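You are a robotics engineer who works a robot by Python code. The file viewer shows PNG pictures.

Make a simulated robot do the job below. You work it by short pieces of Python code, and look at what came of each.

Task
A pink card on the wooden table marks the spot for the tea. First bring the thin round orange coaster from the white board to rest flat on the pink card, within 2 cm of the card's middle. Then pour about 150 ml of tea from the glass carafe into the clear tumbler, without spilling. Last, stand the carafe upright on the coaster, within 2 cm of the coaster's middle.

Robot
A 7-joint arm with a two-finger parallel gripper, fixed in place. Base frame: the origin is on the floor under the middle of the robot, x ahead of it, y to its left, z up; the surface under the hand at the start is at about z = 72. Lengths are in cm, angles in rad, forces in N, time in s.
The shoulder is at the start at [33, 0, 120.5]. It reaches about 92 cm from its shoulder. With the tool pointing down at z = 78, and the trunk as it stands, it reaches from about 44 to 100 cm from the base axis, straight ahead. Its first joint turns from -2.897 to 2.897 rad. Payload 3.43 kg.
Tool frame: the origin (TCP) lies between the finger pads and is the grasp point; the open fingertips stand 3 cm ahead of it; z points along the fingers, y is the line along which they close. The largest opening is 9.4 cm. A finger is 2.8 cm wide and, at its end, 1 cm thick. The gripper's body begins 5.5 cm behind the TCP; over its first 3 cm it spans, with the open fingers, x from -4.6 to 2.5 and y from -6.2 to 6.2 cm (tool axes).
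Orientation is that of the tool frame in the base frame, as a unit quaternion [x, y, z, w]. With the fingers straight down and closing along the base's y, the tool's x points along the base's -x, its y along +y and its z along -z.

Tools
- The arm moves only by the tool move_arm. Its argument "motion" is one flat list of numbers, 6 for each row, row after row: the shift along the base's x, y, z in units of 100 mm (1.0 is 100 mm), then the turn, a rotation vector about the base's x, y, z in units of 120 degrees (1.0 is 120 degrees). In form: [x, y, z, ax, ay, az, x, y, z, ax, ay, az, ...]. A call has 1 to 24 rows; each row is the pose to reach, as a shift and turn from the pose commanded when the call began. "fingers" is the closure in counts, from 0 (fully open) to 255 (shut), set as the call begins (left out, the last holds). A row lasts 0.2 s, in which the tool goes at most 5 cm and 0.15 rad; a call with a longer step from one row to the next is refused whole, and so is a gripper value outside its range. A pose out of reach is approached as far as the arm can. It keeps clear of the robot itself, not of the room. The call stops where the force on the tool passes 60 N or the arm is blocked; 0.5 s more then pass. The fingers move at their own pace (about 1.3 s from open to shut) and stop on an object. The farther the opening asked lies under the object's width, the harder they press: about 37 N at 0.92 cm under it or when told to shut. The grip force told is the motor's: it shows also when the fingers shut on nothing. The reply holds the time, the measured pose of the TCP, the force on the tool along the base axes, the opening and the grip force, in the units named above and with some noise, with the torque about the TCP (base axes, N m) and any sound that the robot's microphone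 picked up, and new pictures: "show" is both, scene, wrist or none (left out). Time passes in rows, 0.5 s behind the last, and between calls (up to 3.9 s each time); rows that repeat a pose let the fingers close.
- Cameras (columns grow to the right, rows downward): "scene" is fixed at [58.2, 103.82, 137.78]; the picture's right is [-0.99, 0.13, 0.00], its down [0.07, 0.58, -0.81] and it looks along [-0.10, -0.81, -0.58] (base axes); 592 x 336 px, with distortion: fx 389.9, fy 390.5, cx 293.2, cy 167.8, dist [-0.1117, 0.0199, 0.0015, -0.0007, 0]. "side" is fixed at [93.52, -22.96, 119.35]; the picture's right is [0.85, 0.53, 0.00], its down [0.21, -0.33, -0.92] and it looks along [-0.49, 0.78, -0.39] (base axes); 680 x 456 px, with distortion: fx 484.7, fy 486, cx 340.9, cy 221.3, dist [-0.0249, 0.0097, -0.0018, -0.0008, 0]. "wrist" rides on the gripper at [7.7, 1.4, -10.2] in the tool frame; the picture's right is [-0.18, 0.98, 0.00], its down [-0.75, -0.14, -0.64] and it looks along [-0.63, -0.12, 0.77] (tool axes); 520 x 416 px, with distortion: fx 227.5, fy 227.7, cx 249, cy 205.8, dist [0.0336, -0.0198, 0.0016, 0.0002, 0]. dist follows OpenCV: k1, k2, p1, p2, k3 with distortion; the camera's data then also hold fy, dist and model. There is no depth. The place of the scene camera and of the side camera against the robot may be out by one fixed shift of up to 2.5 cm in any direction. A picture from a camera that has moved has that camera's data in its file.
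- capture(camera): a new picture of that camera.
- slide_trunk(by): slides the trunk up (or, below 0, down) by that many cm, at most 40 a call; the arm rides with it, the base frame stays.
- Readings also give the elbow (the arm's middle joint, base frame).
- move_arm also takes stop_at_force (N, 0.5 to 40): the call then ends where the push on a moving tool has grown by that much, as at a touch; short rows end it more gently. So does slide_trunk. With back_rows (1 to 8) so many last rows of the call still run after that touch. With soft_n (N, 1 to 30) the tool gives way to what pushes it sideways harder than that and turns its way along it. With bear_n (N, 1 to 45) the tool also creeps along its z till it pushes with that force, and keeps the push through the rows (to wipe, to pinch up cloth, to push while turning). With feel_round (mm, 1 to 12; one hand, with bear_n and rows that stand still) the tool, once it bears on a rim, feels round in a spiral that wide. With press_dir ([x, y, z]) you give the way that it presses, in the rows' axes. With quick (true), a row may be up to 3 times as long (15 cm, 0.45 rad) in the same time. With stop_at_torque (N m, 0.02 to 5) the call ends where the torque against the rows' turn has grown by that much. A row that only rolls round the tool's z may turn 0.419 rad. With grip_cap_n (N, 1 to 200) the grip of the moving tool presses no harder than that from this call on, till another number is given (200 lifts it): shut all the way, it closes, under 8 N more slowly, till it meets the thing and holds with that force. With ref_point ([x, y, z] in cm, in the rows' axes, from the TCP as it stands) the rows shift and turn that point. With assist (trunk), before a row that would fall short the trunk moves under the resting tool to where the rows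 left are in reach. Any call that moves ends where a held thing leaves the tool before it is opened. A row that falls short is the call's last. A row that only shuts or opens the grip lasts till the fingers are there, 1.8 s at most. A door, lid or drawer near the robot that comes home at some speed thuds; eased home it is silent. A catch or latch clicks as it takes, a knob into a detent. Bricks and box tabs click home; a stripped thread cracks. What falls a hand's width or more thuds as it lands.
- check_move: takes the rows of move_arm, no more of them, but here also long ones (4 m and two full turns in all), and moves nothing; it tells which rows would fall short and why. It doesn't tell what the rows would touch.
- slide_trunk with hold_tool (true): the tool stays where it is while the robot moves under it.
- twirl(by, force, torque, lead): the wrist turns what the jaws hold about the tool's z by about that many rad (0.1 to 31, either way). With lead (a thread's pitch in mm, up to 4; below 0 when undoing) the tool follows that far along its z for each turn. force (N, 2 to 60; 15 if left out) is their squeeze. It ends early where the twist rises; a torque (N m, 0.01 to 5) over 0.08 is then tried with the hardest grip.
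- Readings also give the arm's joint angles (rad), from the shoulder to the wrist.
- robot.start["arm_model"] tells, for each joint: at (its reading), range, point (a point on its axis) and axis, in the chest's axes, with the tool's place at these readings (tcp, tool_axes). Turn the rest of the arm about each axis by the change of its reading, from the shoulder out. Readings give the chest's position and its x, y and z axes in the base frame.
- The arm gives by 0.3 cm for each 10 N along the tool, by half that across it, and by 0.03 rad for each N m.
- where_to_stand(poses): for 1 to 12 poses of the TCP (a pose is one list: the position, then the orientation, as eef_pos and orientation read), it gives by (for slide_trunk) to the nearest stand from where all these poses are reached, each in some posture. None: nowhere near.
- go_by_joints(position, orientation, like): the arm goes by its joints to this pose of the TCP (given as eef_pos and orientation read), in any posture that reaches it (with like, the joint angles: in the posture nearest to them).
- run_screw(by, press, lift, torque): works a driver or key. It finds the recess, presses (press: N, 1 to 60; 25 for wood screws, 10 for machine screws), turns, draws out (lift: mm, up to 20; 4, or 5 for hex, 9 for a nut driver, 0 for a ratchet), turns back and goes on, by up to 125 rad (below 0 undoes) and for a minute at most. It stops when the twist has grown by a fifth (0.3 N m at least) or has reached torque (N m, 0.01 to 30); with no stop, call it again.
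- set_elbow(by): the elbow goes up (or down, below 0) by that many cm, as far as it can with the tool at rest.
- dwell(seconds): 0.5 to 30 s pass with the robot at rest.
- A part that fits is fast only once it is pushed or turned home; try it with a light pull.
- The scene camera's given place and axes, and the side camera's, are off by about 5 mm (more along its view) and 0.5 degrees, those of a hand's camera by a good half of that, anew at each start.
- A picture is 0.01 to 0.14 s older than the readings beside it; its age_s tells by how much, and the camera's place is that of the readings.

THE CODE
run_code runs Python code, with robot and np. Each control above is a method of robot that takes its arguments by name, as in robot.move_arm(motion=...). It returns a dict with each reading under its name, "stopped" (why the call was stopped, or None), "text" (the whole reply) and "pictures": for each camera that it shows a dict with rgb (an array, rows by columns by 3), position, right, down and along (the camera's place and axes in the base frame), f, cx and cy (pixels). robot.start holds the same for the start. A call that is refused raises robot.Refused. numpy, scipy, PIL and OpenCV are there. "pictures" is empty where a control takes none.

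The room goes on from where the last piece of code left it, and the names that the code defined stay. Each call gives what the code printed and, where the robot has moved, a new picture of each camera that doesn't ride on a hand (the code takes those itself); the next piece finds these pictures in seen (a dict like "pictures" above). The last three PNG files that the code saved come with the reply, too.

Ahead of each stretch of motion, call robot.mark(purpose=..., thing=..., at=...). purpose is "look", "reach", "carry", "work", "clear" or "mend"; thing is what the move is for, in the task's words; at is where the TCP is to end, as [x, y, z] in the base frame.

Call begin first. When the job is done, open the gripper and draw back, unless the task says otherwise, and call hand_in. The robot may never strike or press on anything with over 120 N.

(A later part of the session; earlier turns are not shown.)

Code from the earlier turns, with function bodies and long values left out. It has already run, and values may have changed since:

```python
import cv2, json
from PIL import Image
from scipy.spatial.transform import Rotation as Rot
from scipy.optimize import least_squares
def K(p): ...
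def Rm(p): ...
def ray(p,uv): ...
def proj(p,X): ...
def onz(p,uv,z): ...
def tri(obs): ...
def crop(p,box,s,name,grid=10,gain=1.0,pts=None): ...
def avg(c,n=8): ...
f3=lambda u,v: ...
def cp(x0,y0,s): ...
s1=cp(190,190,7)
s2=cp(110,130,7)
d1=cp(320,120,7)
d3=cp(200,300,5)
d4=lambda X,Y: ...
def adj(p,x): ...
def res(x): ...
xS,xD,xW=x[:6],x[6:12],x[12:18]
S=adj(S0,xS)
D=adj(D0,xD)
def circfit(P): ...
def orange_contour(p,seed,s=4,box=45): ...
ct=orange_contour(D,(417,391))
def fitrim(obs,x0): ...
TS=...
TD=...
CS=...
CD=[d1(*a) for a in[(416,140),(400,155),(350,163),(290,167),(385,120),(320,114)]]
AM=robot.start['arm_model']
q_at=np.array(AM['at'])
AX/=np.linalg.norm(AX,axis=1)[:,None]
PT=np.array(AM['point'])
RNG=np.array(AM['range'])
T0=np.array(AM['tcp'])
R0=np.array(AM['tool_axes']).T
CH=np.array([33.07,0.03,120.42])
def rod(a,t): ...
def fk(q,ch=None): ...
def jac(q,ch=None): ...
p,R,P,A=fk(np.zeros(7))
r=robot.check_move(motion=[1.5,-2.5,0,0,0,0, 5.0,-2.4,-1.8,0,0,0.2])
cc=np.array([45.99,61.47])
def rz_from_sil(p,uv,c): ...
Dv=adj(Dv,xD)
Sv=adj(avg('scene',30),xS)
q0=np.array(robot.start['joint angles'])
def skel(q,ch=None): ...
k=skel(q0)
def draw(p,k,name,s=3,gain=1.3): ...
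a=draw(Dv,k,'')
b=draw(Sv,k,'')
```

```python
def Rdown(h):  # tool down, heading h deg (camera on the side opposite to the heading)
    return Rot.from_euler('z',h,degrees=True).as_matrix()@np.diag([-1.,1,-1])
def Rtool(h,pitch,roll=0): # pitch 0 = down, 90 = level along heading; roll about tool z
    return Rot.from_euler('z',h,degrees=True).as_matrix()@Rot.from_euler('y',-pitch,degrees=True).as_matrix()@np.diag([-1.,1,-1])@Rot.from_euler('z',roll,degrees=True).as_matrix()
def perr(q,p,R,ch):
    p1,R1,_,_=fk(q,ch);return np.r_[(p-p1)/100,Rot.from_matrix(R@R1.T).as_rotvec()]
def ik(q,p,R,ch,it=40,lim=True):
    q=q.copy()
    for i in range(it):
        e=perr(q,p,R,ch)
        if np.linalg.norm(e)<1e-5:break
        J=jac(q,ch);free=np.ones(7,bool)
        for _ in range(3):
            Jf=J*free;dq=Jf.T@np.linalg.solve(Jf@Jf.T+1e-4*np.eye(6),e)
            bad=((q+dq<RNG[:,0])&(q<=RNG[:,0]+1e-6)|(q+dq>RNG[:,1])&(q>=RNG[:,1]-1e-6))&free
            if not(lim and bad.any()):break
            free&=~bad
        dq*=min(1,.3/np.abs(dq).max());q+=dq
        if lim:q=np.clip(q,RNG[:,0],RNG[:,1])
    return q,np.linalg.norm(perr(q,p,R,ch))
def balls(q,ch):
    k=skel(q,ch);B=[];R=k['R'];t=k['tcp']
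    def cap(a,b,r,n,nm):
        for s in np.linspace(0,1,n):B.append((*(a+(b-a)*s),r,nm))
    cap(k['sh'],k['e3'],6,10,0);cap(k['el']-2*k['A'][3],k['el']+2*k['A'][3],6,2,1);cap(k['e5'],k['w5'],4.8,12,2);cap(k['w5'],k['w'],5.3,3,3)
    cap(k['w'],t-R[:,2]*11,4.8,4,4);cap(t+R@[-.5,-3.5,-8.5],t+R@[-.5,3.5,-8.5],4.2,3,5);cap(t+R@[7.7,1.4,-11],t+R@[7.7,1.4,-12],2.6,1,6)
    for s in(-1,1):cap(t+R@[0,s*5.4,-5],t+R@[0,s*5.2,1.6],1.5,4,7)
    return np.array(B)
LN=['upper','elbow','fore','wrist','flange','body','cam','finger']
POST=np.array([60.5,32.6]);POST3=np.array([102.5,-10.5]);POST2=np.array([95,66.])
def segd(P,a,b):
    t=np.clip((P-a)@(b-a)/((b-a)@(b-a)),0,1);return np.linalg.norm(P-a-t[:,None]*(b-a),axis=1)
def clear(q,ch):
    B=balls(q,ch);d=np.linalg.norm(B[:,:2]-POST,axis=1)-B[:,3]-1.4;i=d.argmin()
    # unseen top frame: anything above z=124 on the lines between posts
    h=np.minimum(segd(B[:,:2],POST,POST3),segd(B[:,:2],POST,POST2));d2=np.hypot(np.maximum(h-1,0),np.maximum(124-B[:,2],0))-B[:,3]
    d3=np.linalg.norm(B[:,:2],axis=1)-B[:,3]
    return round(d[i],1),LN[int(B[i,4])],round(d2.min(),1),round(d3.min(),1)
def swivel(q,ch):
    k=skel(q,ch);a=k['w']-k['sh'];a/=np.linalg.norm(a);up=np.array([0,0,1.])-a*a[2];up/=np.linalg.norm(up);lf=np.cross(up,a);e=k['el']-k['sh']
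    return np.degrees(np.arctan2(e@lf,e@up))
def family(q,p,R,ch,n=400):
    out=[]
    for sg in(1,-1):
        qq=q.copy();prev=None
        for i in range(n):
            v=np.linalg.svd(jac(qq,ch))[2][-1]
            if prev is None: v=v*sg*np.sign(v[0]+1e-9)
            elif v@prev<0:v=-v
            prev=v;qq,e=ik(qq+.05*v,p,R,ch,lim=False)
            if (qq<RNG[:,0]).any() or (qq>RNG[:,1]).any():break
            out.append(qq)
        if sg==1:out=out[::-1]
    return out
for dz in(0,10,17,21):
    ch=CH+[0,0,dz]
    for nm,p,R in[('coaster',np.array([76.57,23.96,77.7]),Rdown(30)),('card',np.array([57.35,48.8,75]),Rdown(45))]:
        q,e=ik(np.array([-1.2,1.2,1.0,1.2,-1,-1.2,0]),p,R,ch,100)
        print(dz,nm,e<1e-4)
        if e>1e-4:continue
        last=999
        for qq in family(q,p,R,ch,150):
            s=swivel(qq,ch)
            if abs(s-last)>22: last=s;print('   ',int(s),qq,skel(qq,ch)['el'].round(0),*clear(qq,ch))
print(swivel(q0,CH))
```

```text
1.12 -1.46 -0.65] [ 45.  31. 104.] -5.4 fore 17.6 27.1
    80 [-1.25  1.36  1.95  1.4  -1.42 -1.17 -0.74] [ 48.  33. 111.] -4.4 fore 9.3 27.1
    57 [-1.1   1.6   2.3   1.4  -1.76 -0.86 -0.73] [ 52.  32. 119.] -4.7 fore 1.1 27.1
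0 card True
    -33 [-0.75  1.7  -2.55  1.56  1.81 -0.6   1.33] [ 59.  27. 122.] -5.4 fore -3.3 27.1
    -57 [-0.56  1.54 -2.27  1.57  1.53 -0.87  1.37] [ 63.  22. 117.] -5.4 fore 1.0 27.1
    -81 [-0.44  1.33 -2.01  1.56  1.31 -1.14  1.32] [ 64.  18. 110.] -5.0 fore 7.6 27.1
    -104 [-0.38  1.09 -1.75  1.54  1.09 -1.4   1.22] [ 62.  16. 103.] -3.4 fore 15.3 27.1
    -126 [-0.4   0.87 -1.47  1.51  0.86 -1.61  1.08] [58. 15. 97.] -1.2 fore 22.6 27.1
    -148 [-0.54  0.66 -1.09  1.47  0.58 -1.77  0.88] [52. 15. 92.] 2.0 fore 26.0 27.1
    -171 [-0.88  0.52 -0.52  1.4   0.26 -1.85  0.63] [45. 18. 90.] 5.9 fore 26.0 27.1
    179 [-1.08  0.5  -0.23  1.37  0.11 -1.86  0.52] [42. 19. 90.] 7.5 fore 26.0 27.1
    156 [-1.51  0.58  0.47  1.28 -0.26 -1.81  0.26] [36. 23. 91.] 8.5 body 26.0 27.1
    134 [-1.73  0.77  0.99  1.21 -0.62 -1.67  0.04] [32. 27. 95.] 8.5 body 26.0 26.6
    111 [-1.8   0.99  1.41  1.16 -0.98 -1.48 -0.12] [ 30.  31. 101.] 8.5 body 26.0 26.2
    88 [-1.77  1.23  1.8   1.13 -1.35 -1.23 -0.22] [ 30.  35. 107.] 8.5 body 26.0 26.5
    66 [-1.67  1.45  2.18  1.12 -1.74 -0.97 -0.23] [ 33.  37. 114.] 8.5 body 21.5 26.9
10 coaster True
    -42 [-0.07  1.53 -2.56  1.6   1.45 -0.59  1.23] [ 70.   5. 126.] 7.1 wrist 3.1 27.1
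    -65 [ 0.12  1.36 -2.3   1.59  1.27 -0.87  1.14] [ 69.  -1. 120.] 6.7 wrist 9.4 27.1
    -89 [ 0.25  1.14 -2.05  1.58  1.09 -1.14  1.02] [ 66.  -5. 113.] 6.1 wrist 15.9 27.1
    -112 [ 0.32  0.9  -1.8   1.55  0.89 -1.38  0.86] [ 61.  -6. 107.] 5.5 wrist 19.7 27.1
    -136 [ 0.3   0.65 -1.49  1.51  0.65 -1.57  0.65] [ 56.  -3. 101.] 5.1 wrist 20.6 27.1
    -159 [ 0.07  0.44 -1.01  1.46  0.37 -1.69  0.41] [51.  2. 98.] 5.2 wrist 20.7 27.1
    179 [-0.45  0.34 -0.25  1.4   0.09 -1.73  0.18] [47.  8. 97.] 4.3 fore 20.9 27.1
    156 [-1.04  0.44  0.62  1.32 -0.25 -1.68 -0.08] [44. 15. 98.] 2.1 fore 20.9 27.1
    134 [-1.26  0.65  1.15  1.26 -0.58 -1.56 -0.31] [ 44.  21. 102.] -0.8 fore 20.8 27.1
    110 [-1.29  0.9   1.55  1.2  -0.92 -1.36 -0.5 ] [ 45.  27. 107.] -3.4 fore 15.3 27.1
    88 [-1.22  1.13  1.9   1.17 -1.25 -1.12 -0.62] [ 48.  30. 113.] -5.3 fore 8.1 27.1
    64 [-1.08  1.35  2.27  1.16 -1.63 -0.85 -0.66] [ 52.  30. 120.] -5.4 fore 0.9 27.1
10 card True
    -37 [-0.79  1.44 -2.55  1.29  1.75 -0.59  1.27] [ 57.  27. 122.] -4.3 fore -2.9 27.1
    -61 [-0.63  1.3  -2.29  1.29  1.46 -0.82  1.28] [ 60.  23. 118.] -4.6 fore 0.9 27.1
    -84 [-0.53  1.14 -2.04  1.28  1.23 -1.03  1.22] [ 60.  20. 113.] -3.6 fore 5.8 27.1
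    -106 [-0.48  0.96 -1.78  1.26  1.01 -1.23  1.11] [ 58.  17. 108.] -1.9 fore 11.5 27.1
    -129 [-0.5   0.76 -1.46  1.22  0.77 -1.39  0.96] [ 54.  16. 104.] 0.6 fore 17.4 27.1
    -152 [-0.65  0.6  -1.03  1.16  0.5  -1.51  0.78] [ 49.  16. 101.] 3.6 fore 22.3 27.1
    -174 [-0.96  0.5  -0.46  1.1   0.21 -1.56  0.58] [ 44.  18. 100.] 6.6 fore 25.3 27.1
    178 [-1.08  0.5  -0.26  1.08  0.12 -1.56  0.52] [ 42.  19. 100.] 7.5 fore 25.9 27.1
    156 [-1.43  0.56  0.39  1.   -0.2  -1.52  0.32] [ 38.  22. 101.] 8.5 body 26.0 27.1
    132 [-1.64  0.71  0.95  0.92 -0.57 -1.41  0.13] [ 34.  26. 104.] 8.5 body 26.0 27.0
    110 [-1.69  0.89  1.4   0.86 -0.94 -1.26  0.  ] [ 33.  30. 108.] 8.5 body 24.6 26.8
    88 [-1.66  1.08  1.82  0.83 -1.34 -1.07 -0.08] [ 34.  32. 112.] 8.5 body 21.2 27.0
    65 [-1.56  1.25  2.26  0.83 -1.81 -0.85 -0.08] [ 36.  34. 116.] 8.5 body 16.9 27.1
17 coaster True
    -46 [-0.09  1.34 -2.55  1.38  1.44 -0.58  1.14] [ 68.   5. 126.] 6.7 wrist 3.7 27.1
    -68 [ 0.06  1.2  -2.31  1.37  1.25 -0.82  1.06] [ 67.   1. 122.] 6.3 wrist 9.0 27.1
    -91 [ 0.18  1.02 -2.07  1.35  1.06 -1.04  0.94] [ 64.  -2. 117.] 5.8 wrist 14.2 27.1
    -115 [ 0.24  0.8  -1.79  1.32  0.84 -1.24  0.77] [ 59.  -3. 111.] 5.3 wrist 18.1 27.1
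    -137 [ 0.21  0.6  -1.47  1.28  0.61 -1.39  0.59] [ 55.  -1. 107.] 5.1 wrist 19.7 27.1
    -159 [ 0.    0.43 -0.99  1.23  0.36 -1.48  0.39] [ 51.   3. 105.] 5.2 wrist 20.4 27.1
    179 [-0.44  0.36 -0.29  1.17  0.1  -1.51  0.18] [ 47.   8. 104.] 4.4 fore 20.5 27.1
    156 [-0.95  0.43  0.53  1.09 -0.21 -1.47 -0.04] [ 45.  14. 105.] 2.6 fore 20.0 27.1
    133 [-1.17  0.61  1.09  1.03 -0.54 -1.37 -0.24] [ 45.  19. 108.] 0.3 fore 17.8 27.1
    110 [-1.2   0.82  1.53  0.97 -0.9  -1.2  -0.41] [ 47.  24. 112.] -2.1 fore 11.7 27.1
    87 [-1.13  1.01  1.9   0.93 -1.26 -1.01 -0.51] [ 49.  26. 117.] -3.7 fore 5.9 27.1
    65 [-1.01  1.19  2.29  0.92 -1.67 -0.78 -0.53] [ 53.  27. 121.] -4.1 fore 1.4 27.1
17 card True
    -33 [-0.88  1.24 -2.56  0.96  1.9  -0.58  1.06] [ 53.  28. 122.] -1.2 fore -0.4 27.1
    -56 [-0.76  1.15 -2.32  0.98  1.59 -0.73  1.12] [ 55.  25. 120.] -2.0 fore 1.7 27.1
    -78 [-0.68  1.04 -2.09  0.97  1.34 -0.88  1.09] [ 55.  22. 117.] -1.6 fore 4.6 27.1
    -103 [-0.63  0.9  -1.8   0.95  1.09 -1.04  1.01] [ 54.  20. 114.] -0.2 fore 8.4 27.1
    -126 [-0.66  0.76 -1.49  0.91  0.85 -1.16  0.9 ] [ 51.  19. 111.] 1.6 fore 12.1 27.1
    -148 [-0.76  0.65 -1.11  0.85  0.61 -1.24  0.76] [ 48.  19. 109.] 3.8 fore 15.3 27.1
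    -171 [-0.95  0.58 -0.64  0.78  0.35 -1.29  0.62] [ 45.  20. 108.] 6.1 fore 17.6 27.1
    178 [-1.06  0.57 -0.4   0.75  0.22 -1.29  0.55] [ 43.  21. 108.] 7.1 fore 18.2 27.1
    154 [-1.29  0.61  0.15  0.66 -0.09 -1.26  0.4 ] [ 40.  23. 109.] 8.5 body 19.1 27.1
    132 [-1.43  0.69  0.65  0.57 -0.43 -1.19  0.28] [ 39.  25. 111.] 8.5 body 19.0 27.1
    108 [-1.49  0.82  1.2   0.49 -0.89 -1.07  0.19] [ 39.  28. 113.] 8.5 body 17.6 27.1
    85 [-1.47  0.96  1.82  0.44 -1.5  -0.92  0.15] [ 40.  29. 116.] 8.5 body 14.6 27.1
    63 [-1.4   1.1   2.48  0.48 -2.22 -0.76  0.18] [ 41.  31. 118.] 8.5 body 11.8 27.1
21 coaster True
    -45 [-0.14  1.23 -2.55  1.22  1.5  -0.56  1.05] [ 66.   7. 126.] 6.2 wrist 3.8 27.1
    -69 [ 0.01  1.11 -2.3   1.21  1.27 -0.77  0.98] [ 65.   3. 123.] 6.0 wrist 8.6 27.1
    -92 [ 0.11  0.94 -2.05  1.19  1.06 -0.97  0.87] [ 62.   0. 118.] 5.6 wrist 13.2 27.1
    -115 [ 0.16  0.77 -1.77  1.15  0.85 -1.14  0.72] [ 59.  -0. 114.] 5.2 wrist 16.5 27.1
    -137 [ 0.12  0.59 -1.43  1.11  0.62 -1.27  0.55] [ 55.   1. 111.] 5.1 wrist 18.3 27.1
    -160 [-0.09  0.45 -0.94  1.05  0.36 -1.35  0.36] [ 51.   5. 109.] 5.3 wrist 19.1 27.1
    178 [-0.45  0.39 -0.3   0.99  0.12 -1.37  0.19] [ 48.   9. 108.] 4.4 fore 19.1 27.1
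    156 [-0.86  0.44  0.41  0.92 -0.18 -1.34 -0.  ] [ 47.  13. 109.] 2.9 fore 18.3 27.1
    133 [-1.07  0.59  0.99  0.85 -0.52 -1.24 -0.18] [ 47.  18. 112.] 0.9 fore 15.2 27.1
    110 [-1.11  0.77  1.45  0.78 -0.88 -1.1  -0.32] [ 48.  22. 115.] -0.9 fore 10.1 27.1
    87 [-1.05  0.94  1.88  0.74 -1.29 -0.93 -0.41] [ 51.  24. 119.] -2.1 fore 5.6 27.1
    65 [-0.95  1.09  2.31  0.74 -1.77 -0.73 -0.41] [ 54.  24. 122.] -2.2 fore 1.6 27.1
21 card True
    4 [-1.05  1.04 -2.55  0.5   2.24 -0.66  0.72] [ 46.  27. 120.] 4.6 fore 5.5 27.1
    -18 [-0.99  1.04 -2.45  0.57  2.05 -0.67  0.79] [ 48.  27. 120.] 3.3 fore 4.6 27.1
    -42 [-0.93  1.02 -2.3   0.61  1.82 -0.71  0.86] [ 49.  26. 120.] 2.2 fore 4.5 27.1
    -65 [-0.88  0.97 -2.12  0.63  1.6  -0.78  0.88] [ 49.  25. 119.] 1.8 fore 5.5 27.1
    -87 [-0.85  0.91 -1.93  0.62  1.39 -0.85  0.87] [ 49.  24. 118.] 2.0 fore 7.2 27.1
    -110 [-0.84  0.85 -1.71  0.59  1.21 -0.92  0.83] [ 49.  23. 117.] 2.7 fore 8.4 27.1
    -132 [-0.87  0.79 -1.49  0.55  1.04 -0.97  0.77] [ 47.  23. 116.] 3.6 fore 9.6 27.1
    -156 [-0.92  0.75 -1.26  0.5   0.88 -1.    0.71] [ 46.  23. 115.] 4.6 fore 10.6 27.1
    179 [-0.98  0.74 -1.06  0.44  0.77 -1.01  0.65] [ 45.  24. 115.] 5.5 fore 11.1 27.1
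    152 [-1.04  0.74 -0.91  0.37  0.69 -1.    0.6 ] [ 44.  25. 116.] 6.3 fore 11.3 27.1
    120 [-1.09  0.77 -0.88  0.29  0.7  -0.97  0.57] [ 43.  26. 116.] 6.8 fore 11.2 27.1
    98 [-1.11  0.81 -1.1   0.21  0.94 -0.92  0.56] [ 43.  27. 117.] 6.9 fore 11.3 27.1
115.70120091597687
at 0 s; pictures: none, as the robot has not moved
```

```python
from scipy.interpolate import CubicSpline, PchipInterpolator
from scipy.spatial.transform import Slerp
CAR=np.array([45.99,61.47]);TUM=np.array([64.78,60.05]);COA=np.array([76.57,23.96]);CARD=np.array([57.35,48.82])
OBS={'carafe':(CAR,5,96.9),'tumbler':(TUM,4.1,81),'box':(np.array([38.25,39.4]),6.8,78),'spray':(np.array([54.,98.]),5,99),'disp1':(np.array([75.9,39.8]),2.4,87.3),'disp2':(np.array([79.7,43.6]),2.4,87.3),'disp3':(np.array([83.6,47.6]),2.4,87.3),'stamp':(np.array([19.,67.]),3.5,81)}
def clear_obs(q,ch,skip=()):
    B=balls(q,ch);best=(99,)
    for n,(c,r,zt) in OBS.items():
        if n in skip:continue
        d=np.hypot(np.maximum(np.linalg.norm(B[:,:2]-c,axis=1)-r,0),np.maximum(B[:,2]-zt,0))-B[:,3];i=d.argmin()
        if d[i]<best[0]:best=(round(d[i],1),n,LN[int(B[i,4])])
    return best
def path(wps,n,ease=True):
    """wps: list of (pos,R); smooth spline, n rows, eased at both ends"""
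    P=np.array([w[0] for w in wps],float);Rs=Rot.from_matrix(np.array([w[1] for w in wps]))
    ang=(Rs[1:]*Rs[:-1].inv()).magnitude();seg=np.maximum(np.linalg.norm(np.diff(P,axis=0),axis=1),ang*25)+1e-6
    s=np.r_[0,np.cumsum(seg)];s/=s[-1];u=np.arange(1,n+1)/n
    if ease:
        tt=np.linspace(0,1,1001);v=np.minimum(1,np.minimum(tt,1-tt)/.18+.12);c=np.r_[0,np.cumsum((v[1:]+v[:-1])/2)];u=np.interp(u,tt,c/c[-1])
    u=np.clip(u,0,1)
    return list(zip(PchipInterpolator(s,P)(u),Slerp(s,Rs)(u).as_matrix()))
def sim(q,poses,ch,show=3,skip=()):
    Q=[]
    for i,(p,R) in enumerate(poses):
        p0,R0_,_,_=fk(q,ch);rv=Rot.from_matrix(R@R0_.T).as_rotvec()
        for s in(.25,.5,.75,1): q,e=ik(q,p0+(p-p0)*s,Rot.from_rotvec(rv*s).as_matrix()@R0_,ch)
        Q.append(q)
        if show and(i%show==show-1 or i==len(poses)-1):print(' ',p.round(1),q,int(swivel(q,ch)),*clear(q,ch),*clear_obs(q,ch,skip),'' if e<1e-3 else 'SHORT')
    return Q
ch=CH+[0,0,10]
via=np.array([45.,23.,86.])
qv,e=ik(np.array([-1.0,.2,0,2.0,0,-1.9,0.5]),via,Rdown(45),ch,100);print(e,qv,swivel(qv,ch))
last=999;cands=[]
for qq in family(qv,via,Rdown(45),ch,150):
    s=swivel(qq,ch);cands.append(qq)
for qq in cands[::6]:print(int(swivel(qq,ch)),qq,skel(qq,ch)['el'].round(0),*clear(qq,ch))
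```

```text
5.865852370711416e-07 [-2.27 -0.47  0.68  2.39  0.32 -2.    0.99] -152.93519585109576
-151 [-2.3  -0.49  0.7   2.4   0.34 -1.99  1.02] [45. -9. 96.] 11.5 wrist 19.3 27.1
-141 [-2.47 -0.61  0.77  2.42  0.44 -1.92  1.17] [ 50. -10.  99.] 11.5 wrist 19.3 27.1
-130 [-2.62 -0.76  0.81  2.43  0.54 -1.82  1.33] [ 55.  -9. 102.] 11.5 wrist 19.3 27.1
-117 [-2.76 -0.91  0.81  2.44  0.61 -1.69  1.49] [ 60.  -8. 106.] 11.5 wrist 19.3 27.1
at 0 s; pictures: none, as the robot has not moved
```

```python
def arc(a,r,z): return np.array([POST[0]+r*np.cos(np.radians(a)),POST[1]+r*np.sin(np.radians(a)),z])
def out_wps(h=30): return [(arc(190,16.5,85),Rdown(55)),(arc(230,14.5,84),Rdown(48)),(arc(270,17,84),Rdown(38)),(arc(305,18.3,84),Rdown(h)),(np.r_[COA,81.5],Rdown(h)),(np.r_[COA,77.7],Rdown(h))]
def back_wps(h=30): return [(np.r_[COA,77.7],Rdown(h)),(np.r_[COA-[.5,.7],81],Rdown(h)),(arc(305,18.3,82.5),Rdown(h)),(arc(270,17,82.5),Rdown(36)),(arc(230,14.5,82.5),Rdown(45)),(arc(185,13,82.5),Rdown(52)),(arc(140,13.5,82.5),Rdown(55)),(np.r_[CARD,78],Rdown(55)),(np.r_[CARD,75],Rdown(55))]
def summ(Q,ch,skip=()):
    C=[clear(q,ch) for q in Q];Q=np.array(Q)
    return min(c[:2] for c in C),min(c[2] for c in C),min(clear_obs(q,ch,skip) for q in Q),'lim',np.minimum(Q-RNG[:,0],RNG[:,1]-Q).min(0).round(2),'dq',np.abs(np.diff(Q,axis=0)).max().round(2)
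for dz in(13,16):
    ch=CH+[0,0,dz];v,Rv=out_wps()[0]
    qv,e=ik(np.array([-1.8,.4,.8,2.0,-.5,-1.9,0.5]),v,Rv,ch,100);print(dz,e)
    last=999
    for qq in family(qv,v,Rv,ch,150):
        s=swivel(qq,ch)
        if abs(s-last)>12:
            last=s;Q=sim(qq,path(out_wps(),16),ch,0);Q2=sim(Q[-1],path(back_wps(),22),ch,0)
            print(int(s),qq,'->',int(swivel(Q[-1],ch)),'->',int(swivel(Q2[-1],ch)));print('     ',*summ(Q,ch));print('     ',*summ(Q2,ch))
```

```text
13 1.5703294216157922e-06
92 [ 0.82 -1.13 -1.08  1.91 -0.97 -1.31 -0.74] -> 109 -> 95
      (np.float64(-3.5), 'fore') 13.1 (np.float64(3.9), 'box', 'finger') lim [0.98 0.03 0.98 0.56 1.9  0.48 2.05] dq 0.17
      (np.float64(-3.3), 'fore') 13.5 (np.float64(0.2), 'carafe', 'wrist') lim [0.99 0.07 0.99 0.59 1.65 0.52 2.1 ] dq 0.22
105 [ 0.71 -0.98 -1.17  1.92 -0.88 -1.46 -0.62] -> 120 -> 104
      (np.float64(-2.6), 'fore') 14.2 (np.float64(3.9), 'box', 'finger') lim [0.98 0.18 0.81 0.55 2.   0.35 2.21] dq 0.17
      (np.float64(-2.3), 'fore') 15.7 (np.float64(0.3), 'carafe', 'wrist') lim [1.   0.2  0.81 0.58 1.82 0.38 2.26] dq 0.22
117 [ 0.6  -0.83 -1.24  1.94 -0.77 -1.59 -0.48] -> 131 -> 112
      (np.float64(-1.2), 'fore') 14.2 (np.float64(3.9), 'box', 'finger') lim [0.96 0.33 0.61 0.53 2.1  0.22 2.37] dq 0.19
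      (np.float64(-0.8), 'fore') 15.7 (np.float64(0.3), 'carafe', 'wrist') lim [0.98 0.29 0.62 0.56 1.99 0.26 2.43] dq 0.22
131 [ 0.47 -0.65 -1.3   1.96 -0.63 -1.73 -0.31] -> 143 -> 121
      (np.float64(0.5), 'fore') 14.2 (np.float64(3.9), 'box', 'finger') lim [0.89 0.51 0.36 0.51 2.24 0.1  2.56] dq 0.45
      (np.float64(0.7), 'fore') 15.7 (np.float64(0.4), 'carafe', 'wrist') lim [0.9  0.37 0.36 0.54 2.15 0.13 2.6 ] dq 0.49
144 [ 0.33 -0.48 -1.33  1.99 -0.48 -1.84 -0.12] -> -153 -> 128
      (np.float64(4.6), 'wrist') 14.3 (np.float64(3.9), 'box', 'finger') lim [2.29 0.68 1.27 0.48 2.39 0.07 2.53] dq 0.18
      (np.float64(3.7), 'body') 15.8 (np.float64(0.4), 'carafe', 'wrist') lim [1.31 0.42 0.39 0.52 2.26 0.12 2.54] dq 0.22
157 [ 0.11 -0.31 -1.27  2.03 -0.31 -1.92  0.08] -> -162 -> -139
      (np.float64(4.7), 'wrist') 14.3 (np.float64(3.9), 'box', 'finger') lim [2.58 0.8  1.34 0.46 2.53 0.07 2.62] dq 0.14
      (np.float64(1.9), 'fore') 15.8 (np.float64(1.4), 'box', 'finger') lim [2.26 0.79 0.99 0.5  2.19 0.12 2.21] dq 0.41
169 [-0.36 -0.16 -0.95  2.06 -0.14 -1.96  0.28] -> -172 -> -154
      (np.float64(4.7), 'wrist') 14.2 (np.float64(3.9), 'box', 'finger') lim [2.51 0.89 1.65 0.44 2.67 0.05 2.74] dq 0.15
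      (np.float64(3.7), 'body') 15.8 (np.float64(1.4), 'box', 'finger') lim [2.14 0.88 1.54 0.47 2.37 0.12 2.38] dq 0.19
-179 [-1.39 -0.12 -0.03  2.09 -0.   -1.97  0.45] -> 161 -> 168
      (np.float64(2.7), 'fore') 14.2 (np.float64(3.9), 'box', 'finger') lim [1.49 0.91 2.07 0.4  2.69 0.04 2.56] dq 0.17
      (np.float64(2.8), 'fore') 15.7 (np.float64(1.4), 'box', 'finger') lim [1.49 0.89 2.08 0.43 2.7  0.11 2.57] dq 0.21
-167 [-2.3  -0.23  0.76  2.12  0.17 -1.95  0.66] -> -134 -> 137
      (np.float64(5.1), 'wrist') 14.3 (np.float64(3.9), 'box', 'finger') lim [0.   0.5  0.9  0.34 2.2  0.06 2.28] dq 0.19
      (np.float64(3.7), 'body') 15.8 (np.float64(0.6), 'carafe', 'wrist') lim [0.01 0.49 0.96 0.37 2.2  0.12 2.24] dq 0.27
-153 [-2.62 -0.4   0.94  2.16  0.34 -1.89  0.88] -> -125 -> -178
      (np.float64(5.2), 'wrist') 14.3 (np.float64(3.9), 'box', 'finger') lim [0.02 0.39 1.06 0.32 2.1  0.13 2.09] dq 0.16
      (np.float64(1.9), 'wrist') 15.8 (np.float64(-1.2), 'box', 'finger') lim [0.   0.4  0.98 0.36 2.11 0.   2.1 ] dq 0.32
-140 [-2.79 -0.57  0.97  2.18  0.48 -1.81  1.06] -> -115 -> -178
      (np.float64(5.4), 'wrist') 14.3 (np.float64(3.9), 'box', 'finger') lim [0.02 0.27 1.19 0.3  1.99 0.21 1.93] dq 0.15
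      (np.float64(2.2), 'wrist') 15.8 (np.float64(-1.2), 'box', 'finger') lim [0.   0.28 0.98 0.34 2.   0.   1.94] dq 0.49
16 7.82566656970201e-06
88 [ 0.87 -1.15 -1.01  1.84 -0.97 -1.2  -0.77] -> 106 -> 92
      (np.float64(-3.2), 'fore') 10.9 (np.float64(3.9), 'box', 'finger') lim [0.93 0.02 1.01 0.64 1.9  0.58 2.04] dq 0.17
      (np.float64(-3.0), 'fore') 11.2 (np.float64(0.3), 'carafe', 'wrist') lim [0.95 0.06 1.02 0.48 1.56 0.61 2.08] dq 0.24
100 [ 0.75 -1.   -1.1   1.85 -0.88 -1.35 -0.64] -> 117 -> 99
      (np.float64(-2.4), 'fore') 13.9 (np.float64(3.9), 'box', 'finger') lim [0.94 0.16 0.83 0.63 2.   0.44 2.19] dq 0.18
      (np.float64(-2.0), 'fore') 14.3 (np.float64(0.3), 'carafe', 'wrist') lim [0.96 0.2  0.84 0.5  1.74 0.48 2.24] dq 0.24
113 [ 0.63 -0.85 -1.18  1.87 -0.77 -1.49 -0.5 ] -> 128 -> 107
      (np.float64(-1.0), 'fore') 14.2 (np.float64(3.9), 'box', 'finger') lim [0.93 0.31 0.63 0.61 2.1  0.32 2.35] dq 0.19
      (np.float64(-0.6), 'fore') 15.7 (np.float64(0.4), 'carafe', 'wrist') lim [0.95 0.29 0.64 0.52 1.92 0.35 2.41] dq 0.24
125 [ 0.51 -0.7  -1.24  1.89 -0.66 -1.61 -0.36] -> 139 -> 115
      (np.float64(0.4), 'fore') 14.2 (np.float64(3.9), 'box', 'finger') lim [0.88 0.45 0.41 0.59 2.21 0.21 2.52] dq 0.34
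      (np.float64(0.6), 'fore') 15.7 (np.float64(0.4), 'carafe', 'wrist') lim [0.9  0.36 0.42 0.54 2.09 0.23 2.59] dq 0.38
139 [ 0.36 -0.53 -1.27  1.91 -0.51 -1.72 -0.17] -> -151 -> 121
      (np.float64(4.5), 'wrist') 14.3 (np.float64(3.9), 'box', 'finger') lim [2.23 0.62 1.29 0.57 2.36 0.17 2.52] dq 0.2
      (np.float64(3.7), 'body') 15.8 (np.float64(0.5), 'carafe', 'wrist') lim [1.24 0.39 0.41 0.56 2.19 0.21 2.53] dq 0.24
151 [ 0.17 -0.38 -1.24  1.94 -0.37 -1.8   0.01] -> -159 -> 129
      (np.float64(4.6), 'wrist') 14.3 (np.float64(3.9), 'box', 'finger') lim [2.52 0.75 1.36 0.55 2.49 0.16 2.61] dq 0.15
      (np.float64(3.7), 'body') 15.8 (np.float64(0.6), 'carafe', 'wrist') lim [1.21 0.44 0.22 0.58 2.34 0.21 2.61] dq 0.41
164 [-0.18 -0.23 -1.05  1.97 -0.21 -1.85  0.2 ] -> -168 -> -147
      (np.float64(4.7), 'wrist') 14.2 (np.float64(3.9), 'box', 'finger') lim [2.69 0.84 1.54 0.53 2.62 0.16 2.7 ] dq 0.15
      (np.float64(3.3), 'fore') 15.8 (np.float64(1.4), 'box', 'finger') lim [2.14 0.84 1.36 0.56 2.26 0.21 2.33] dq 0.21
176 [-1.03 -0.14 -0.34  2.01 -0.05 -1.88  0.4 ] -> 170 -> 178
      (np.float64(3.6), 'fore') 14.2 (np.float64(3.9), 'box', 'finger') lim [1.84 0.91 2.24 0.49 2.81 0.14 2.62] dq 0.17
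      (np.float64(3.7), 'body') 15.8 (np.float64(1.4), 'box', 'finger') lim [1.8  0.9  2.2  0.53 2.67 0.21 2.57] dq 0.22
-179 [-1.36 -0.14 -0.05  2.01 -0.01 -1.88  0.45] -> 160 -> 165
      (np.float64(2.7), 'fore') 14.2 (np.float64(3.9), 'box', 'finger') lim [1.51 0.89 2.09 0.48 2.7  0.14 2.56] dq 0.18
      (np.float64(2.8), 'fore') 15.7 (np.float64(1.4), 'box', 'finger') lim [1.51 0.88 2.09 0.51 2.7  0.21 2.58] dq 0.23
-167 [-2.22 -0.23  0.67  2.05  0.15 -1.86  0.64] -> -126 -> -162
      (np.float64(5.1), 'wrist') 14.3 (np.float64(3.9), 'box', 'finger') lim [0.   0.38 0.9  0.42 2.07 0.16 2.25] dq 0.21
      (np.float64(3.4), 'wrist') 15.8 (np.float64(-0.2), 'box', 'finger') lim [0.   0.39 1.12 0.44 2.1  0.02 2.09] dq 0.21
-154 [-2.56 -0.38  0.87  2.08  0.3  -1.81  0.84] -> -126 -> -162
      (np.float64(5.2), 'wrist') 14.3 (np.float64(3.9), 'box', 'finger') lim [0.   0.38 1.08 0.4  2.07 0.21 2.12] dq 0.17
      (np.float64(3.4), 'wrist') 15.8 (np.float64(-0.2), 'box', 'finger') lim [0.   0.39 1.12 0.44 2.1  0.02 2.09] dq 0.21
-141 [-2.75 -0.54  0.92  2.1   0.43 -1.74  1.02] -> -126 -> -162
      (np.float64(5.3), 'wrist') 14.3 (np.float64(3.9), 'box', 'finger') lim [0.   0.29 1.08 0.39 2.01 0.28 1.97] dq 0.16
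      (np.float64(3.4), 'wrist') 15.8 (np.float64(-0.2), 'box', 'finger') lim [0.   0.39 1.12 0.44 2.1  0.02 2.09] dq 0.21
at 0 s; pictures: none, as the robot has not moved
```

```python
OBS['carafe']=(CAR,5,86);OBS['cartop']=(CAR,3.8,96.9)
dz=13;ch=CH+[0,0,dz]
def hd(h): return np.array([np.cos(np.radians(h)),np.sin(np.radians(h)),0])
V1=arc(215,15.5,83.5);RV1=Rtool(45,6)
qv,e=ik(np.array([-0.6,-.16,-.6,2.05,-.1,-1.9,0.33]),V1,RV1,ch,100);print(V1,qv,e,swivel(qv,ch))
for s in np.linspace(0,1,11):
    q=q0+(qv-q0)*s;k=skel(q,ch);print(k['tcp'].round(1),k['R'][:,2],k['el'].round(0),*clear(q,ch),*clear_obs(q,ch))
ow=[(V1,RV1),(arc(245,15.3,83.5),Rtool(40,4)),(arc(275,17.5,83.5),Rdown(35)),(arc(305,18.5,83),Rdown(30)),(np.r_[COA,81],Rdown(30)),(np.r_[COA,77.7],Rdown(30))]
print('out');Q=sim(qv,path(ow,14),ch,2)
bw=[(np.r_[COA,77.7],Rdown(30)),(np.r_[COA-[.5,.7],80.5],Rdown(30)),(arc(305,18.5,82),Rdown(30)),(arc(270,17,82.5),Rtool(36,3)),(arc(230,14.5,83),Rtool(45,6)),(arc(185,13,83.5),Rtool(52,4)),(arc(135,13,82.5),Rdown(55)),(np.r_[CARD,78],Rdown(55)),(np.r_[CARD,75],Rdown(55))]
print('back');Q2=sim(Q[-1],path(bw,24),ch,2)
G=np.r_[CAR,91.5];H=55
cw=[(np.r_[CARD,75],Rdown(55)),(np.r_[CARD-[.5,.7],80],Rtool(55,3)),(np.array([51,46,87]),Rtool(55,35)),(G-hd(H)*12+[1.5,-1,0],Rtool(H,78)),(G-hd(H)*7,Rtool(H,90)),(G,Rtool(H,90))]
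print('to carafe');Q3=sim(Q2[-1],path(cw,22),ch,2)
lf=hd(H+90)
pw=[(G,Rtool(H,90)),(G+[1,1,3],Rtool(H,90)),(np.r_[TUM,92]+lf*8,Rtool(H,90,50)),(np.r_[TUM,87.5]+lf*6,Rtool(H,90,95))]
print('pour');Q4=sim(Q3[-1],path(pw,24),ch,3,skip=('carafe','cartop'))
rw=[(np.r_[TUM,87.5]+lf*6,Rtool(H,90,95)),(np.r_[TUM,92]+lf*8,Rtool(H,90,50)),(np.array([52,60,94]),Rtool(50,90,0)),(np.r_[CARD,94],Rtool(40,90)),(np.r_[CARD,91.8],Rtool(40,90)),(np.r_[CARD,91.8]-hd(40)*10,Rtool(40,90))]
print('place');Q5=sim(Q4[-1],path(rw,30),ch,3,skip=('carafe','cartop'))
```

```text
[47.8  23.71 83.5 ] [-0.58 -0.31 -0.54  2.16 -0.19 -1.78  0.26] 1.2724108910339474e-07 169.49205982639157
[ 26.5  47.8 117.8] [-0. -0. -1.] [  7.  25. 125.] 29.9 body 30.3 14.4 24.6 cartop finger
[ 36.3  49.2 117.5] [ 0.16  0.1  -0.98] [ 13.  28. 120.] 22.4 body 22.8 18.9 19.5 cartop finger
[ 45.   48.9 116.9] [ 0.32  0.15 -0.94] [ 19.  29. 115.] 15.7 body 16.1 22.5 18.1 cartop finger
[ 52.2  47.4 115.7] [ 0.46  0.15 -0.88] [ 25.  28. 110.] 9.4 finger 10.2 25.2 18.1 cartop finger
[ 57.8  44.9 113.4] [ 0.55  0.13 -0.82] [ 31.  25. 106.] 4.5 finger 5.6 26.7 18.6 cartop finger
[ 61.7  41.7 109.7] [ 0.6   0.1  -0.79] [ 35.  21. 103.] 0.0 body 4.3 27.1 19.1 box fore
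[ 63.7  37.8 104.7] [ 0.6   0.07 -0.8 ] [ 37.  15. 100.] -4.1 body 4.0 27.1 17.3 disp1 finger
[63.6 33.5 98.8] [ 0.55  0.04 -0.84] [37.  9. 98.] -4.2 body 5.5 27.1 12.9 disp1 finger
[60.8 29.1 92.7] [ 0.44  0.03 -0.9 ] [35.  4. 96.] -1.0 finger 10.2 27.1 14.6 disp1 finger
[55.5 25.5 87.2] [ 0.28  0.03 -0.96] [31. -0. 96.] 4.3 body 15.7 22.8 11.1 box finger
[47.8 23.7 83.5] [ 0.07  0.07 -0.99] [25. -3. 97.] 10.1 body 20.8 17.4 6.1 box finger
out
  [50.2 21.4 83.5] [-0.55 -0.31 -0.47  2.17 -0.16 -1.8   0.2 ] 171 9.8 body 20.4 17.7 8.9 box finger 
  [55.4 17.9 83.5] [-0.47 -0.25 -0.36  2.14 -0.1  -1.85  0.1 ] 175 8.4 body 19.2 19.3 14.5 box finger 
  [61.3 15.2 83.5] [-0.4  -0.12 -0.27  2.04 -0.04 -1.92  0.04] 177 6.1 wrist 17.0 22.9 20.3 box finger 
  [67.6 16.1 83.3] [-0.37  0.04 -0.24  1.87  0.01 -1.91  0.06] 178 5.0 wrist 15.4 27.1 16.5 disp1 body 
  [73.1 19.2 82.7] [-0.39  0.2  -0.24  1.65  0.05 -1.85  0.12] 179 5.3 wrist 15.5 27.1 11.7 disp1 body 
  [76.6 24.  81. ] [-0.44  0.34 -0.27  1.41  0.09 -1.74  0.18] -179 4.4 fore 17.7 27.1 6.2 disp1 body 
  [76.6 24.  77.7] [-0.44  0.34 -0.28  1.31  0.09 -1.64  0.18] -179 4.4 fore 20.9 27.1 6.0 disp1 body 
back
  [76.2 23.5 80.2] [-0.43  0.33 -0.27  1.41  0.09 -1.72  0.18] -179 4.5 fore 18.4 27.1 6.6 disp1 body 
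  [73.5 19.6 81.7] [-0.39  0.21 -0.25  1.61  0.05 -1.81  0.12] 179 5.4 wrist 16.5 27.1 11.0 disp1 body 
  [68.  16.5 82.2] [-0.37  0.04 -0.24  1.83  0.01 -1.86  0.06] 178 4.8 wrist 16.4 27.1 15.9 disp1 body 
  [61.3 15.6 82.5] [-0.4  -0.15 -0.27  2.03 -0.04 -1.84  0.04] 177 6.4 wrist 18.3 22.1 19.9 box finger 
  [55.1 17.7 82.8] [-0.47 -0.28 -0.35  2.14 -0.1  -1.8   0.07] 174 9.0 body 20.3 18.5 14.3 box finger 
  [50.6 22.4 83.1] [-0.55 -0.29 -0.48  2.14 -0.16 -1.78  0.16] 171 9.0 body 20.3 18.2 8.2 box finger 
  [47.9 28.6 83.4] [-0.61 -0.17 -0.62  2.05 -0.13 -1.83  0.3 ] 172 6.2 body 19.0 21.2 3.1 box finger 
  [48.2 35.  83.4] [-0.65  0.02 -0.7   1.89 -0.01 -1.87  0.43] 179 3.9 body 18.2 26.8 2.3 box finger 
  [50.9 41.1 82.6] [-0.71  0.24 -0.72  1.66  0.16 -1.83  0.5 ] -173 3.8 body 18.7 27.1 2.7 box finger 
  [55.3 46.8 80.6] [-0.77  0.44 -0.71  1.35  0.28 -1.68  0.51] -167 6.9 fore 20.9 27.1 5.3 carafe body 
  [57.4 48.8 77.5] [-0.82  0.53 -0.72  1.11  0.34 -1.53  0.49] -165 5.4 fore 21.9 27.1 3.8 cartop wrist 
  [57.4 48.8 75. ] [-0.84  0.55 -0.73  1.01  0.36 -1.44  0.49] -165 5.4 fore 21.4 27.1 3.7 cartop wrist 
to carafe
  [57.2 48.6 77.2] [-0.81  0.51 -0.72  1.13  0.32 -1.51  0.49] -165 5.6 fore 22.7 27.1 4.2 cartop wrist 
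  [56.6 47.9 81. ] [-0.75  0.42 -0.72  1.37  0.22 -1.59  0.5 ] -167 6.9 fore 20.5 27.1 5.5 carafe body 
  [54.6 46.9 84. ] [-0.7   0.26 -0.75  1.62  0.02 -1.53  0.5 ] -172 5.7 body 18.5 27.1 5.6 carafe finger 
  [52.  46.1 86.3] [-0.68  0.1  -0.78  1.78 -0.18 -1.39  0.5 ] -177 5.9 body 19.3 27.1 5.4 carafe finger 
  [49.  46.2 88.1] [-0.7  -0.03 -0.8   1.84 -0.4  -1.18  0.56] 177 8.1 body 22.6 24.8 5.0 carafe finger 
  [45.2 47.1 89.8] [-0.73 -0.11 -0.84  1.81 -0.68 -0.96  0.74] 173 12.1 body 27.4 22.0 5.3 carafe finger 
  [41.9 48.7 91.1] [-0.75 -0.14 -0.88  1.7  -1.04 -0.78  1.06] 171 16.0 body 31.5 21.1 6.1 cartop finger 
  [40.6 50.9 91.5] [-0.75 -0.09 -0.88  1.52 -1.47 -0.67  1.5 ] 173 18.1 body 33.8 22.4 5.4 box cam 
  [42.2 56.2 91.5] [-0.81  0.13 -0.92  1.25 -1.72 -0.77  1.92] -170 19.4 body 33.8 27.1 1.8 cartop finger 
  [44.6 60.  91.5] [-0.89  0.27 -0.91  1.11 -1.64 -0.8   1.98] -162 17.8 fore 31.3 27.1 -0.4 cartop finger 
  [46.  61.5 91.5] [-0.91  0.33 -0.91  1.05 -1.62 -0.79  2.01] -159 16.2 fore 29.8 27.1 0.0 cartop finger 
pour
  [46.9 62.4 94.5] [-0.91  0.34 -0.88  1.12 -1.55 -0.76  1.9 ] -160 15.8 fore 29.3 27.1 5.0 box wrist 
  [50.1 63.4 94.2] [-0.87  0.38 -0.88  1.05 -1.57 -0.71  2.21] -157 13.1 fore 27.6 27.1 4.9 box wrist 
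  [54.3 64.2 93.4] [-0.82  0.44 -0.89  0.96 -1.63 -0.66  2.58] -153 9.5 fore 25.4 27.1 4.8 box wrist 
  [57.5 64.6 92.4] [-0.79  0.5  -0.93  0.86 -1.69 -0.63  2.97] -148 6.4 fore 23.2 27.1 5.5 box wrist 
  [58.7 64.6 91.4] [-0.64  0.37 -0.91  0.98 -1.65 -0.54  3.  ] -156 6.0 fore 27.9 27.1 2.1 tumbler finger SHORT
  [59.4 64.4 90. ] [-0.88  0.25 -0.49  1.17 -1.61 -0.39  3.  ] -171 8.5 fore 27.8 27.1 5.4 tumbler finger SHORT
  [59.8 63.9 88.3] [-1.66  0.25  0.52  1.28 -1.58 -0.19  3.  ] 171 9.9 wrist 24.5 26.9 9.0 tumbler finger SHORT
  [59.9 63.5 87.5] [-1.9   0.23  0.8   1.29 -1.48 -0.15  3.  ] 167 9.2 wrist 26.0 25.4 6.0 tumbler finger SHORT
place
  [59.8 63.9 88.4] [-1.9   0.27  0.83  1.26 -1.65 -0.14  3.  ] 165 10.4 wrist 26.0 25.3 6.8 tumbler finger SHORT
  [59.3 64.5 90.2] [-0.83  0.3  -0.61  1.17 -1.56 -0.45  3.  ] -167 8.9 fore 27.1 27.1 7.3 box wrist SHORT
  [58.5 64.6 91.7] [-0.6   0.48 -1.16  0.95 -1.5  -0.66  3.  ] -145 5.2 fore 24.3 27.1 3.8 tumbler finger SHORT
  [56.8 64.3 92.8] [-0.81  0.48 -0.9   0.9  -1.64 -0.65  2.78] -151 7.7 fore 24.2 27.1 5.1 box wrist 
  [53.8 62.7 93.6] [-0.84  0.39 -0.86  1.02 -1.58 -0.71  2.32] -157 11.1 fore 27.1 27.1 4.6 box wrist 
  [52.  60.3 94. ] [-0.82  0.31 -0.86  1.13 -1.58 -0.75  1.94] -162 13.5 fore 30.1 27.1 4.6 box wrist 
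  [55.1 53.  94. ] [-0.62  0.1  -0.81  1.34 -1.71 -0.66  1.84] -173 9.3 body 28.4 27.1 4.5 box wrist 
  [57.4 48.8 91.8] [-0.53  0.01 -0.75  1.35 -1.87 -0.62  1.94] -179 5.4 body 29.0 26.7 2.5 box wrist 
  [53.5 45.6 91.8] [-0.53 -0.15 -0.7   1.48 -2.01 -0.57  1.96] 170 6.2 finger 29.4 21.6 2.8 box wrist 
  [49.7 42.4 91.8] [-0.58 -0.29 -0.61  1.58 -2.12 -0.56  2.01] 162 6.4 finger 30.5 17.8 3.5 box cam
at 0 s; pictures: none, as the robot has not moved
```

```python
dz=13;ch=CH+[0,0,dz]
p0=fk(q0,ch)[0]
w1=[(p0,Rdown(0)),(np.array([35,38,98]),Rtool(20,3)),(V1,RV1)]+ow[1:]
print('pinv from start');Qa=sim(q0,path(w1,24),ch,2)
print('joint-linear options')
for tgt in [np.array([40,30,85.]),np.array([36,34,86.]),np.array([42,25,84.]),np.array([45,20,83.])]:
    Rt=Rtool(45,8)
    qv,e=ik(np.array([-1.4,-.12,0,2.05,0,-1.9,0.45]),tgt,Rt,ch,100);last=np.zeros(7)
    for qq in family(qv,tgt,Rt,ch,100):
        if np.linalg.norm(qq-last)>.45 and abs(swivel(qq,ch))>150:
            last=qq;Qj=[q0+(qq-q0)*s for s in np.linspace(0,1,21)]
            Qo=sim(qq,path([(tgt,Rt)]+ow[1:],14),ch,0)
            print(tgt,qq,int(swivel(qq,ch)),*summ(Qj,ch)[0],'| then',int(swivel(Qo[-1],ch)),*summ(Qo,ch)[0],Qo[-1])
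```

```text
pinv from start
  [ 27.3  46.8 115.1] [-2.5   1.25  1.17  1.7  -1.28 -1.99  0.88] 116 28.7 body 29.1 13.8 22.5 cartop finger 
  [ 29.5  44.3 109. ] [-2.54  1.12  1.25  1.81 -1.19 -1.94  0.73] 118 25.7 body 26.8 12.7 18.7 cartop finger 
  [ 32.6  40.7 102.2] [-2.6   0.97  1.38  1.92 -1.06 -1.88  0.57] 121 21.6 body 23.4 11.1 16.6 cartop finger 
  [36.1 36.7 96.1] [-2.68  0.83  1.53  2.   -0.91 -1.83  0.4 ] 125 17.4 body 20.5 9.1 15.0 box finger 
  [40.2 31.9 89.5] [-2.8   0.68  1.76  2.05 -0.71 -1.75  0.23] 131 13.4 body 19.8 7.6 8.4 box finger 
  [44.8 26.7 84.5] [-2.86  0.62  2.01  2.07 -0.56 -1.65 -0.04] 135 10.7 body 20.7 7.7 4.0 box finger 
  [50.4 21.4 83.5] [-2.82  0.53  2.14  2.11 -0.43 -1.7  -0.24] 144 9.4 wrist 19.7 10.4 9.0 box finger 
  [57.4 16.7 83.5] [-2.66  0.35  2.12  2.07 -0.3  -1.83 -0.24] 157 5.6 wrist 17.4 16.6 16.7 box finger 
  [65.5 15.6 83.4] [-2.55  0.03  1.95  1.93 -0.03 -1.92  0.02] 176 5.1 wrist 15.7 26.1 18.1 disp1 body 
  [73.  19.1 82.7] [-2.77 -0.32  1.94  1.71  0.31 -1.82  0.36] -162 5.4 wrist 15.5 27.1 11.8 disp1 body 
  [76.6 24.  80.8] [-2.86 -0.61  1.71  1.51  0.6  -1.6   0.62] -140 5.1 wrist 17.5 27.1 6.2 disp1 body 
  [76.6 24.  77.7] [-2.86 -0.66  1.61  1.43  0.66 -1.48  0.65] -134 5.1 wrist 20.5 27.1 6.0 disp1 body 
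joint-linear options
[40. 30. 85.] [-0.15 -0.43 -1.11  2.08 -0.44 -1.73  0.31] 150 -4.5 body | then -168 5.1 fore [-0.12  0.38 -0.74  1.34  0.25 -1.63  0.31]
[40. 30. 85.] [-0.5  -0.29 -0.91  2.11 -0.31 -1.79  0.5 ] 163 -2.6 finger | then -176 4.6 fore [-0.33  0.35 -0.42  1.32  0.14 -1.64  0.22]
[40. 30. 85.] [-0.88 -0.23 -0.62  2.12 -0.23 -1.82  0.62] 170 1.5 finger | then 175 4.1 fore [-0.58  0.34 -0.08  1.29  0.03 -1.64  0.13]
[40. 30. 85.] [-1.25 -0.21 -0.31  2.14 -0.17 -1.83  0.72] 176 6.0 finger | then 165 3.1 fore [-0.83  0.37  0.3   1.26 -0.11 -1.62  0.03]
[40. 30. 85.] [-1.63 -0.21  0.    2.15 -0.11 -1.84  0.81] -178 9.7 finger | then 153 1.8 fore [-1.06  0.45  0.68  1.23 -0.28 -1.58 -0.1 ]
[40. 30. 85.] [-2.   -0.25  0.31  2.16 -0.04 -1.84  0.91] -171 12.7 body | then -134 5.1 wrist [-2.86 -0.66  1.61  1.43  0.66 -1.48  0.65]
[40. 30. 85.] [-2.37 -0.33  0.58  2.18  0.06 -1.84  1.05] -163 13.7 body | then -128 5.2 wrist [-2.85 -0.71  1.53  1.44  0.72 -1.44  0.7 ]
[36. 34. 86.] [-0.07 -0.39 -1.35  2.01 -0.47 -1.77  0.46] 151 -2.1 finger | then -168 5.1 fore [-0.11  0.38 -0.74  1.35  0.25 -1.63  0.31]
[36. 34. 86.] [-0.39 -0.21 -1.19  2.04 -0.3  -1.85  0.68] 165 0.4 finger | then -174 4.7 fore [-0.27  0.35 -0.51  1.33  0.17 -1.64  0.25]
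[36. 34. 86.] [-0.76 -0.14 -0.9   2.06 -0.22 -1.87  0.78] 171 5.7 finger | then 178 4.3 fore [-0.47  0.34 -0.23  1.31  0.08 -1.64  0.17]
[36. 34. 86.] [-1.13 -0.11 -0.57  2.07 -0.18 -1.88  0.84] 175 9.9 finger | then 170 3.6 fore [-0.71  0.36  0.12  1.28 -0.04 -1.63  0.08]
[36. 34. 86.] [-1.49 -0.1  -0.23  2.07 -0.14 -1.89  0.89] 178 13.3 finger | then 160 2.6 fore [-0.96  0.41  0.5   1.24 -0.19 -1.61 -0.03]
[36. 34. 86.] [-1.86 -0.11  0.1   2.08 -0.11 -1.89  0.93] -179 16.1 body | then 146 0.9 fore [-1.15  0.51  0.87  1.2  -0.39 -1.55 -0.17]
[36. 34. 86.] [-2.23 -0.13  0.44  2.09 -0.07 -1.9   0.99] -175 17.0 body | then -134 5.1 wrist [-2.86 -0.66  1.61  1.43  0.66 -1.48  0.65]
[36. 34. 86.] [-2.59 -0.19  0.74  2.1   0.01 -1.9   1.08] -169 17.0 body | then -122 5.3 wrist [-2.84 -0.78  1.44  1.45  0.78 -1.39  0.76]
[42. 25. 84.] [-0.27 -0.49 -0.87  2.17 -0.41 -1.68  0.19] 150 -5.2 body | then -170 5.0 fore [-0.18  0.36 -0.65  1.34  0.22 -1.63  0.28]
[42. 25. 84.] [-0.64 -0.39 -0.65  2.19 -0.3  -1.73  0.39] 163 -2.1 body | then 179 4.4 fore [-0.44  0.34 -0.27  1.31  0.09 -1.64  0.18]
[42. 25. 84.] [-1.02 -0.35 -0.39  2.21 -0.21 -1.76  0.54] 172 -0.8 finger | then 170 3.6 fore [-0.71  0.35  0.11  1.28 -0.04 -1.63  0.08]
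[42. 25. 84.] [-1.4  -0.34 -0.11  2.22 -0.13 -1.77  0.68] -178 3.9 finger | then 159 2.6 fore [-0.96  0.41  0.5   1.24 -0.19 -1.61 -0.03]
[42. 25. 84.] [-1.78 -0.38  0.17  2.24 -0.05 -1.78  0.83] -169 8.2 finger | then 146 0.7 fore [-1.15  0.52  0.88  1.2  -0.39 -1.55 -0.18]
[42. 25. 84.] [-2.15 -0.46  0.4   2.26  0.06 -1.76  1.02] -158 11.8 finger | then -134 5.1 wrist [-2.86 -0.66  1.61  1.43  0.66 -1.48  0.65]
[45. 20. 83.] [-0.19 -0.56 -0.72  2.22 -0.36 -1.62 -0.03] 150 -5.7 flange | then -169 5.1 fore [-0.14  0.37 -0.71  1.34  0.24 -1.63  0.3 ]
[45. 20. 83.] [-0.57 -0.48 -0.52  2.24 -0.26 -1.67  0.19] 163 -4.7 body | then -179 4.4 fore [-0.42  0.34 -0.31  1.31  0.1  -1.64  0.19]
[45. 20. 83.] [-0.95 -0.45 -0.28  2.26 -0.18 -1.69  0.38] 175 -2.3 finger | then 171 3.6 fore [-0.7   0.35  0.09  1.28 -0.03 -1.63  0.09]
[45. 20. 83.] [-1.34 -0.46 -0.03  2.27 -0.09 -1.7   0.56] -173 -0.5 finger | then 160 2.6 fore [-0.95  0.41  0.49  1.25 -0.19 -1.61 -0.03]
[45. 20. 83.] [-1.72 -0.52  0.2   2.29  0.   -1.69  0.76] -161 4.2 finger | then 145 0.7 fore [-1.15  0.52  0.88  1.2  -0.39 -1.55 -0.18]
at 0 s; pictures: none, as the robot has not moved
```

```python
robot.mark(purpose='reach',thing='orange coaster',at=[76.6,24.0,77.8])
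r=robot.slide_trunk(by=13,hold_tool=True);print(r['text'])
q1=np.array(r['joint angles']);ch=np.array(r['chest position'])
qq=q0.copy();pp,RR,_,_=fk(q0,CH)
for d in np.linspace(0,13,27):qq,e=ik(qq,pp,RR,CH+[0,0,d])
print('pinv',qq,swivel(qq,ch),'real',q1,swivel(q1,ch),fk(q1,ch)[0])
```

```text
time_s: 2.6
eef_pos: [26.36, 47.76, 104.72]
orientation: [0.0, 1.0, 0.0, 0.0]
contact_force: [0.2, -0.7, -0.6]
wrist_torque: [0.02, 0.03, 0.01]
opening: 9.38
finger_force: 0.1
joint angles: [-2.546, 1.124, 1.311, 1.646, -1.127, -1.838, 1.019]
elbow: [7.09, 21.97, 118.16]
trunk travel left (down, up): [-53.0, 8.0]
chest position: [33.0, 0.1, 133.43]
chest axes: [[1.0, 0.0, 0.0], [0.0, 1.0, -0.0002], [0.0, 0.0002, 1.0]]
pinv [-2.55  1.12  1.31  1.65 -1.13 -1.84  1.02] 115.39015436110651 real [-2.55  1.12  1.31  1.65 -1.13 -1.84  1.02] 115.32958656010132 [ 26.43  47.88 104.91]
at 3 s; pictures: scene, side
```

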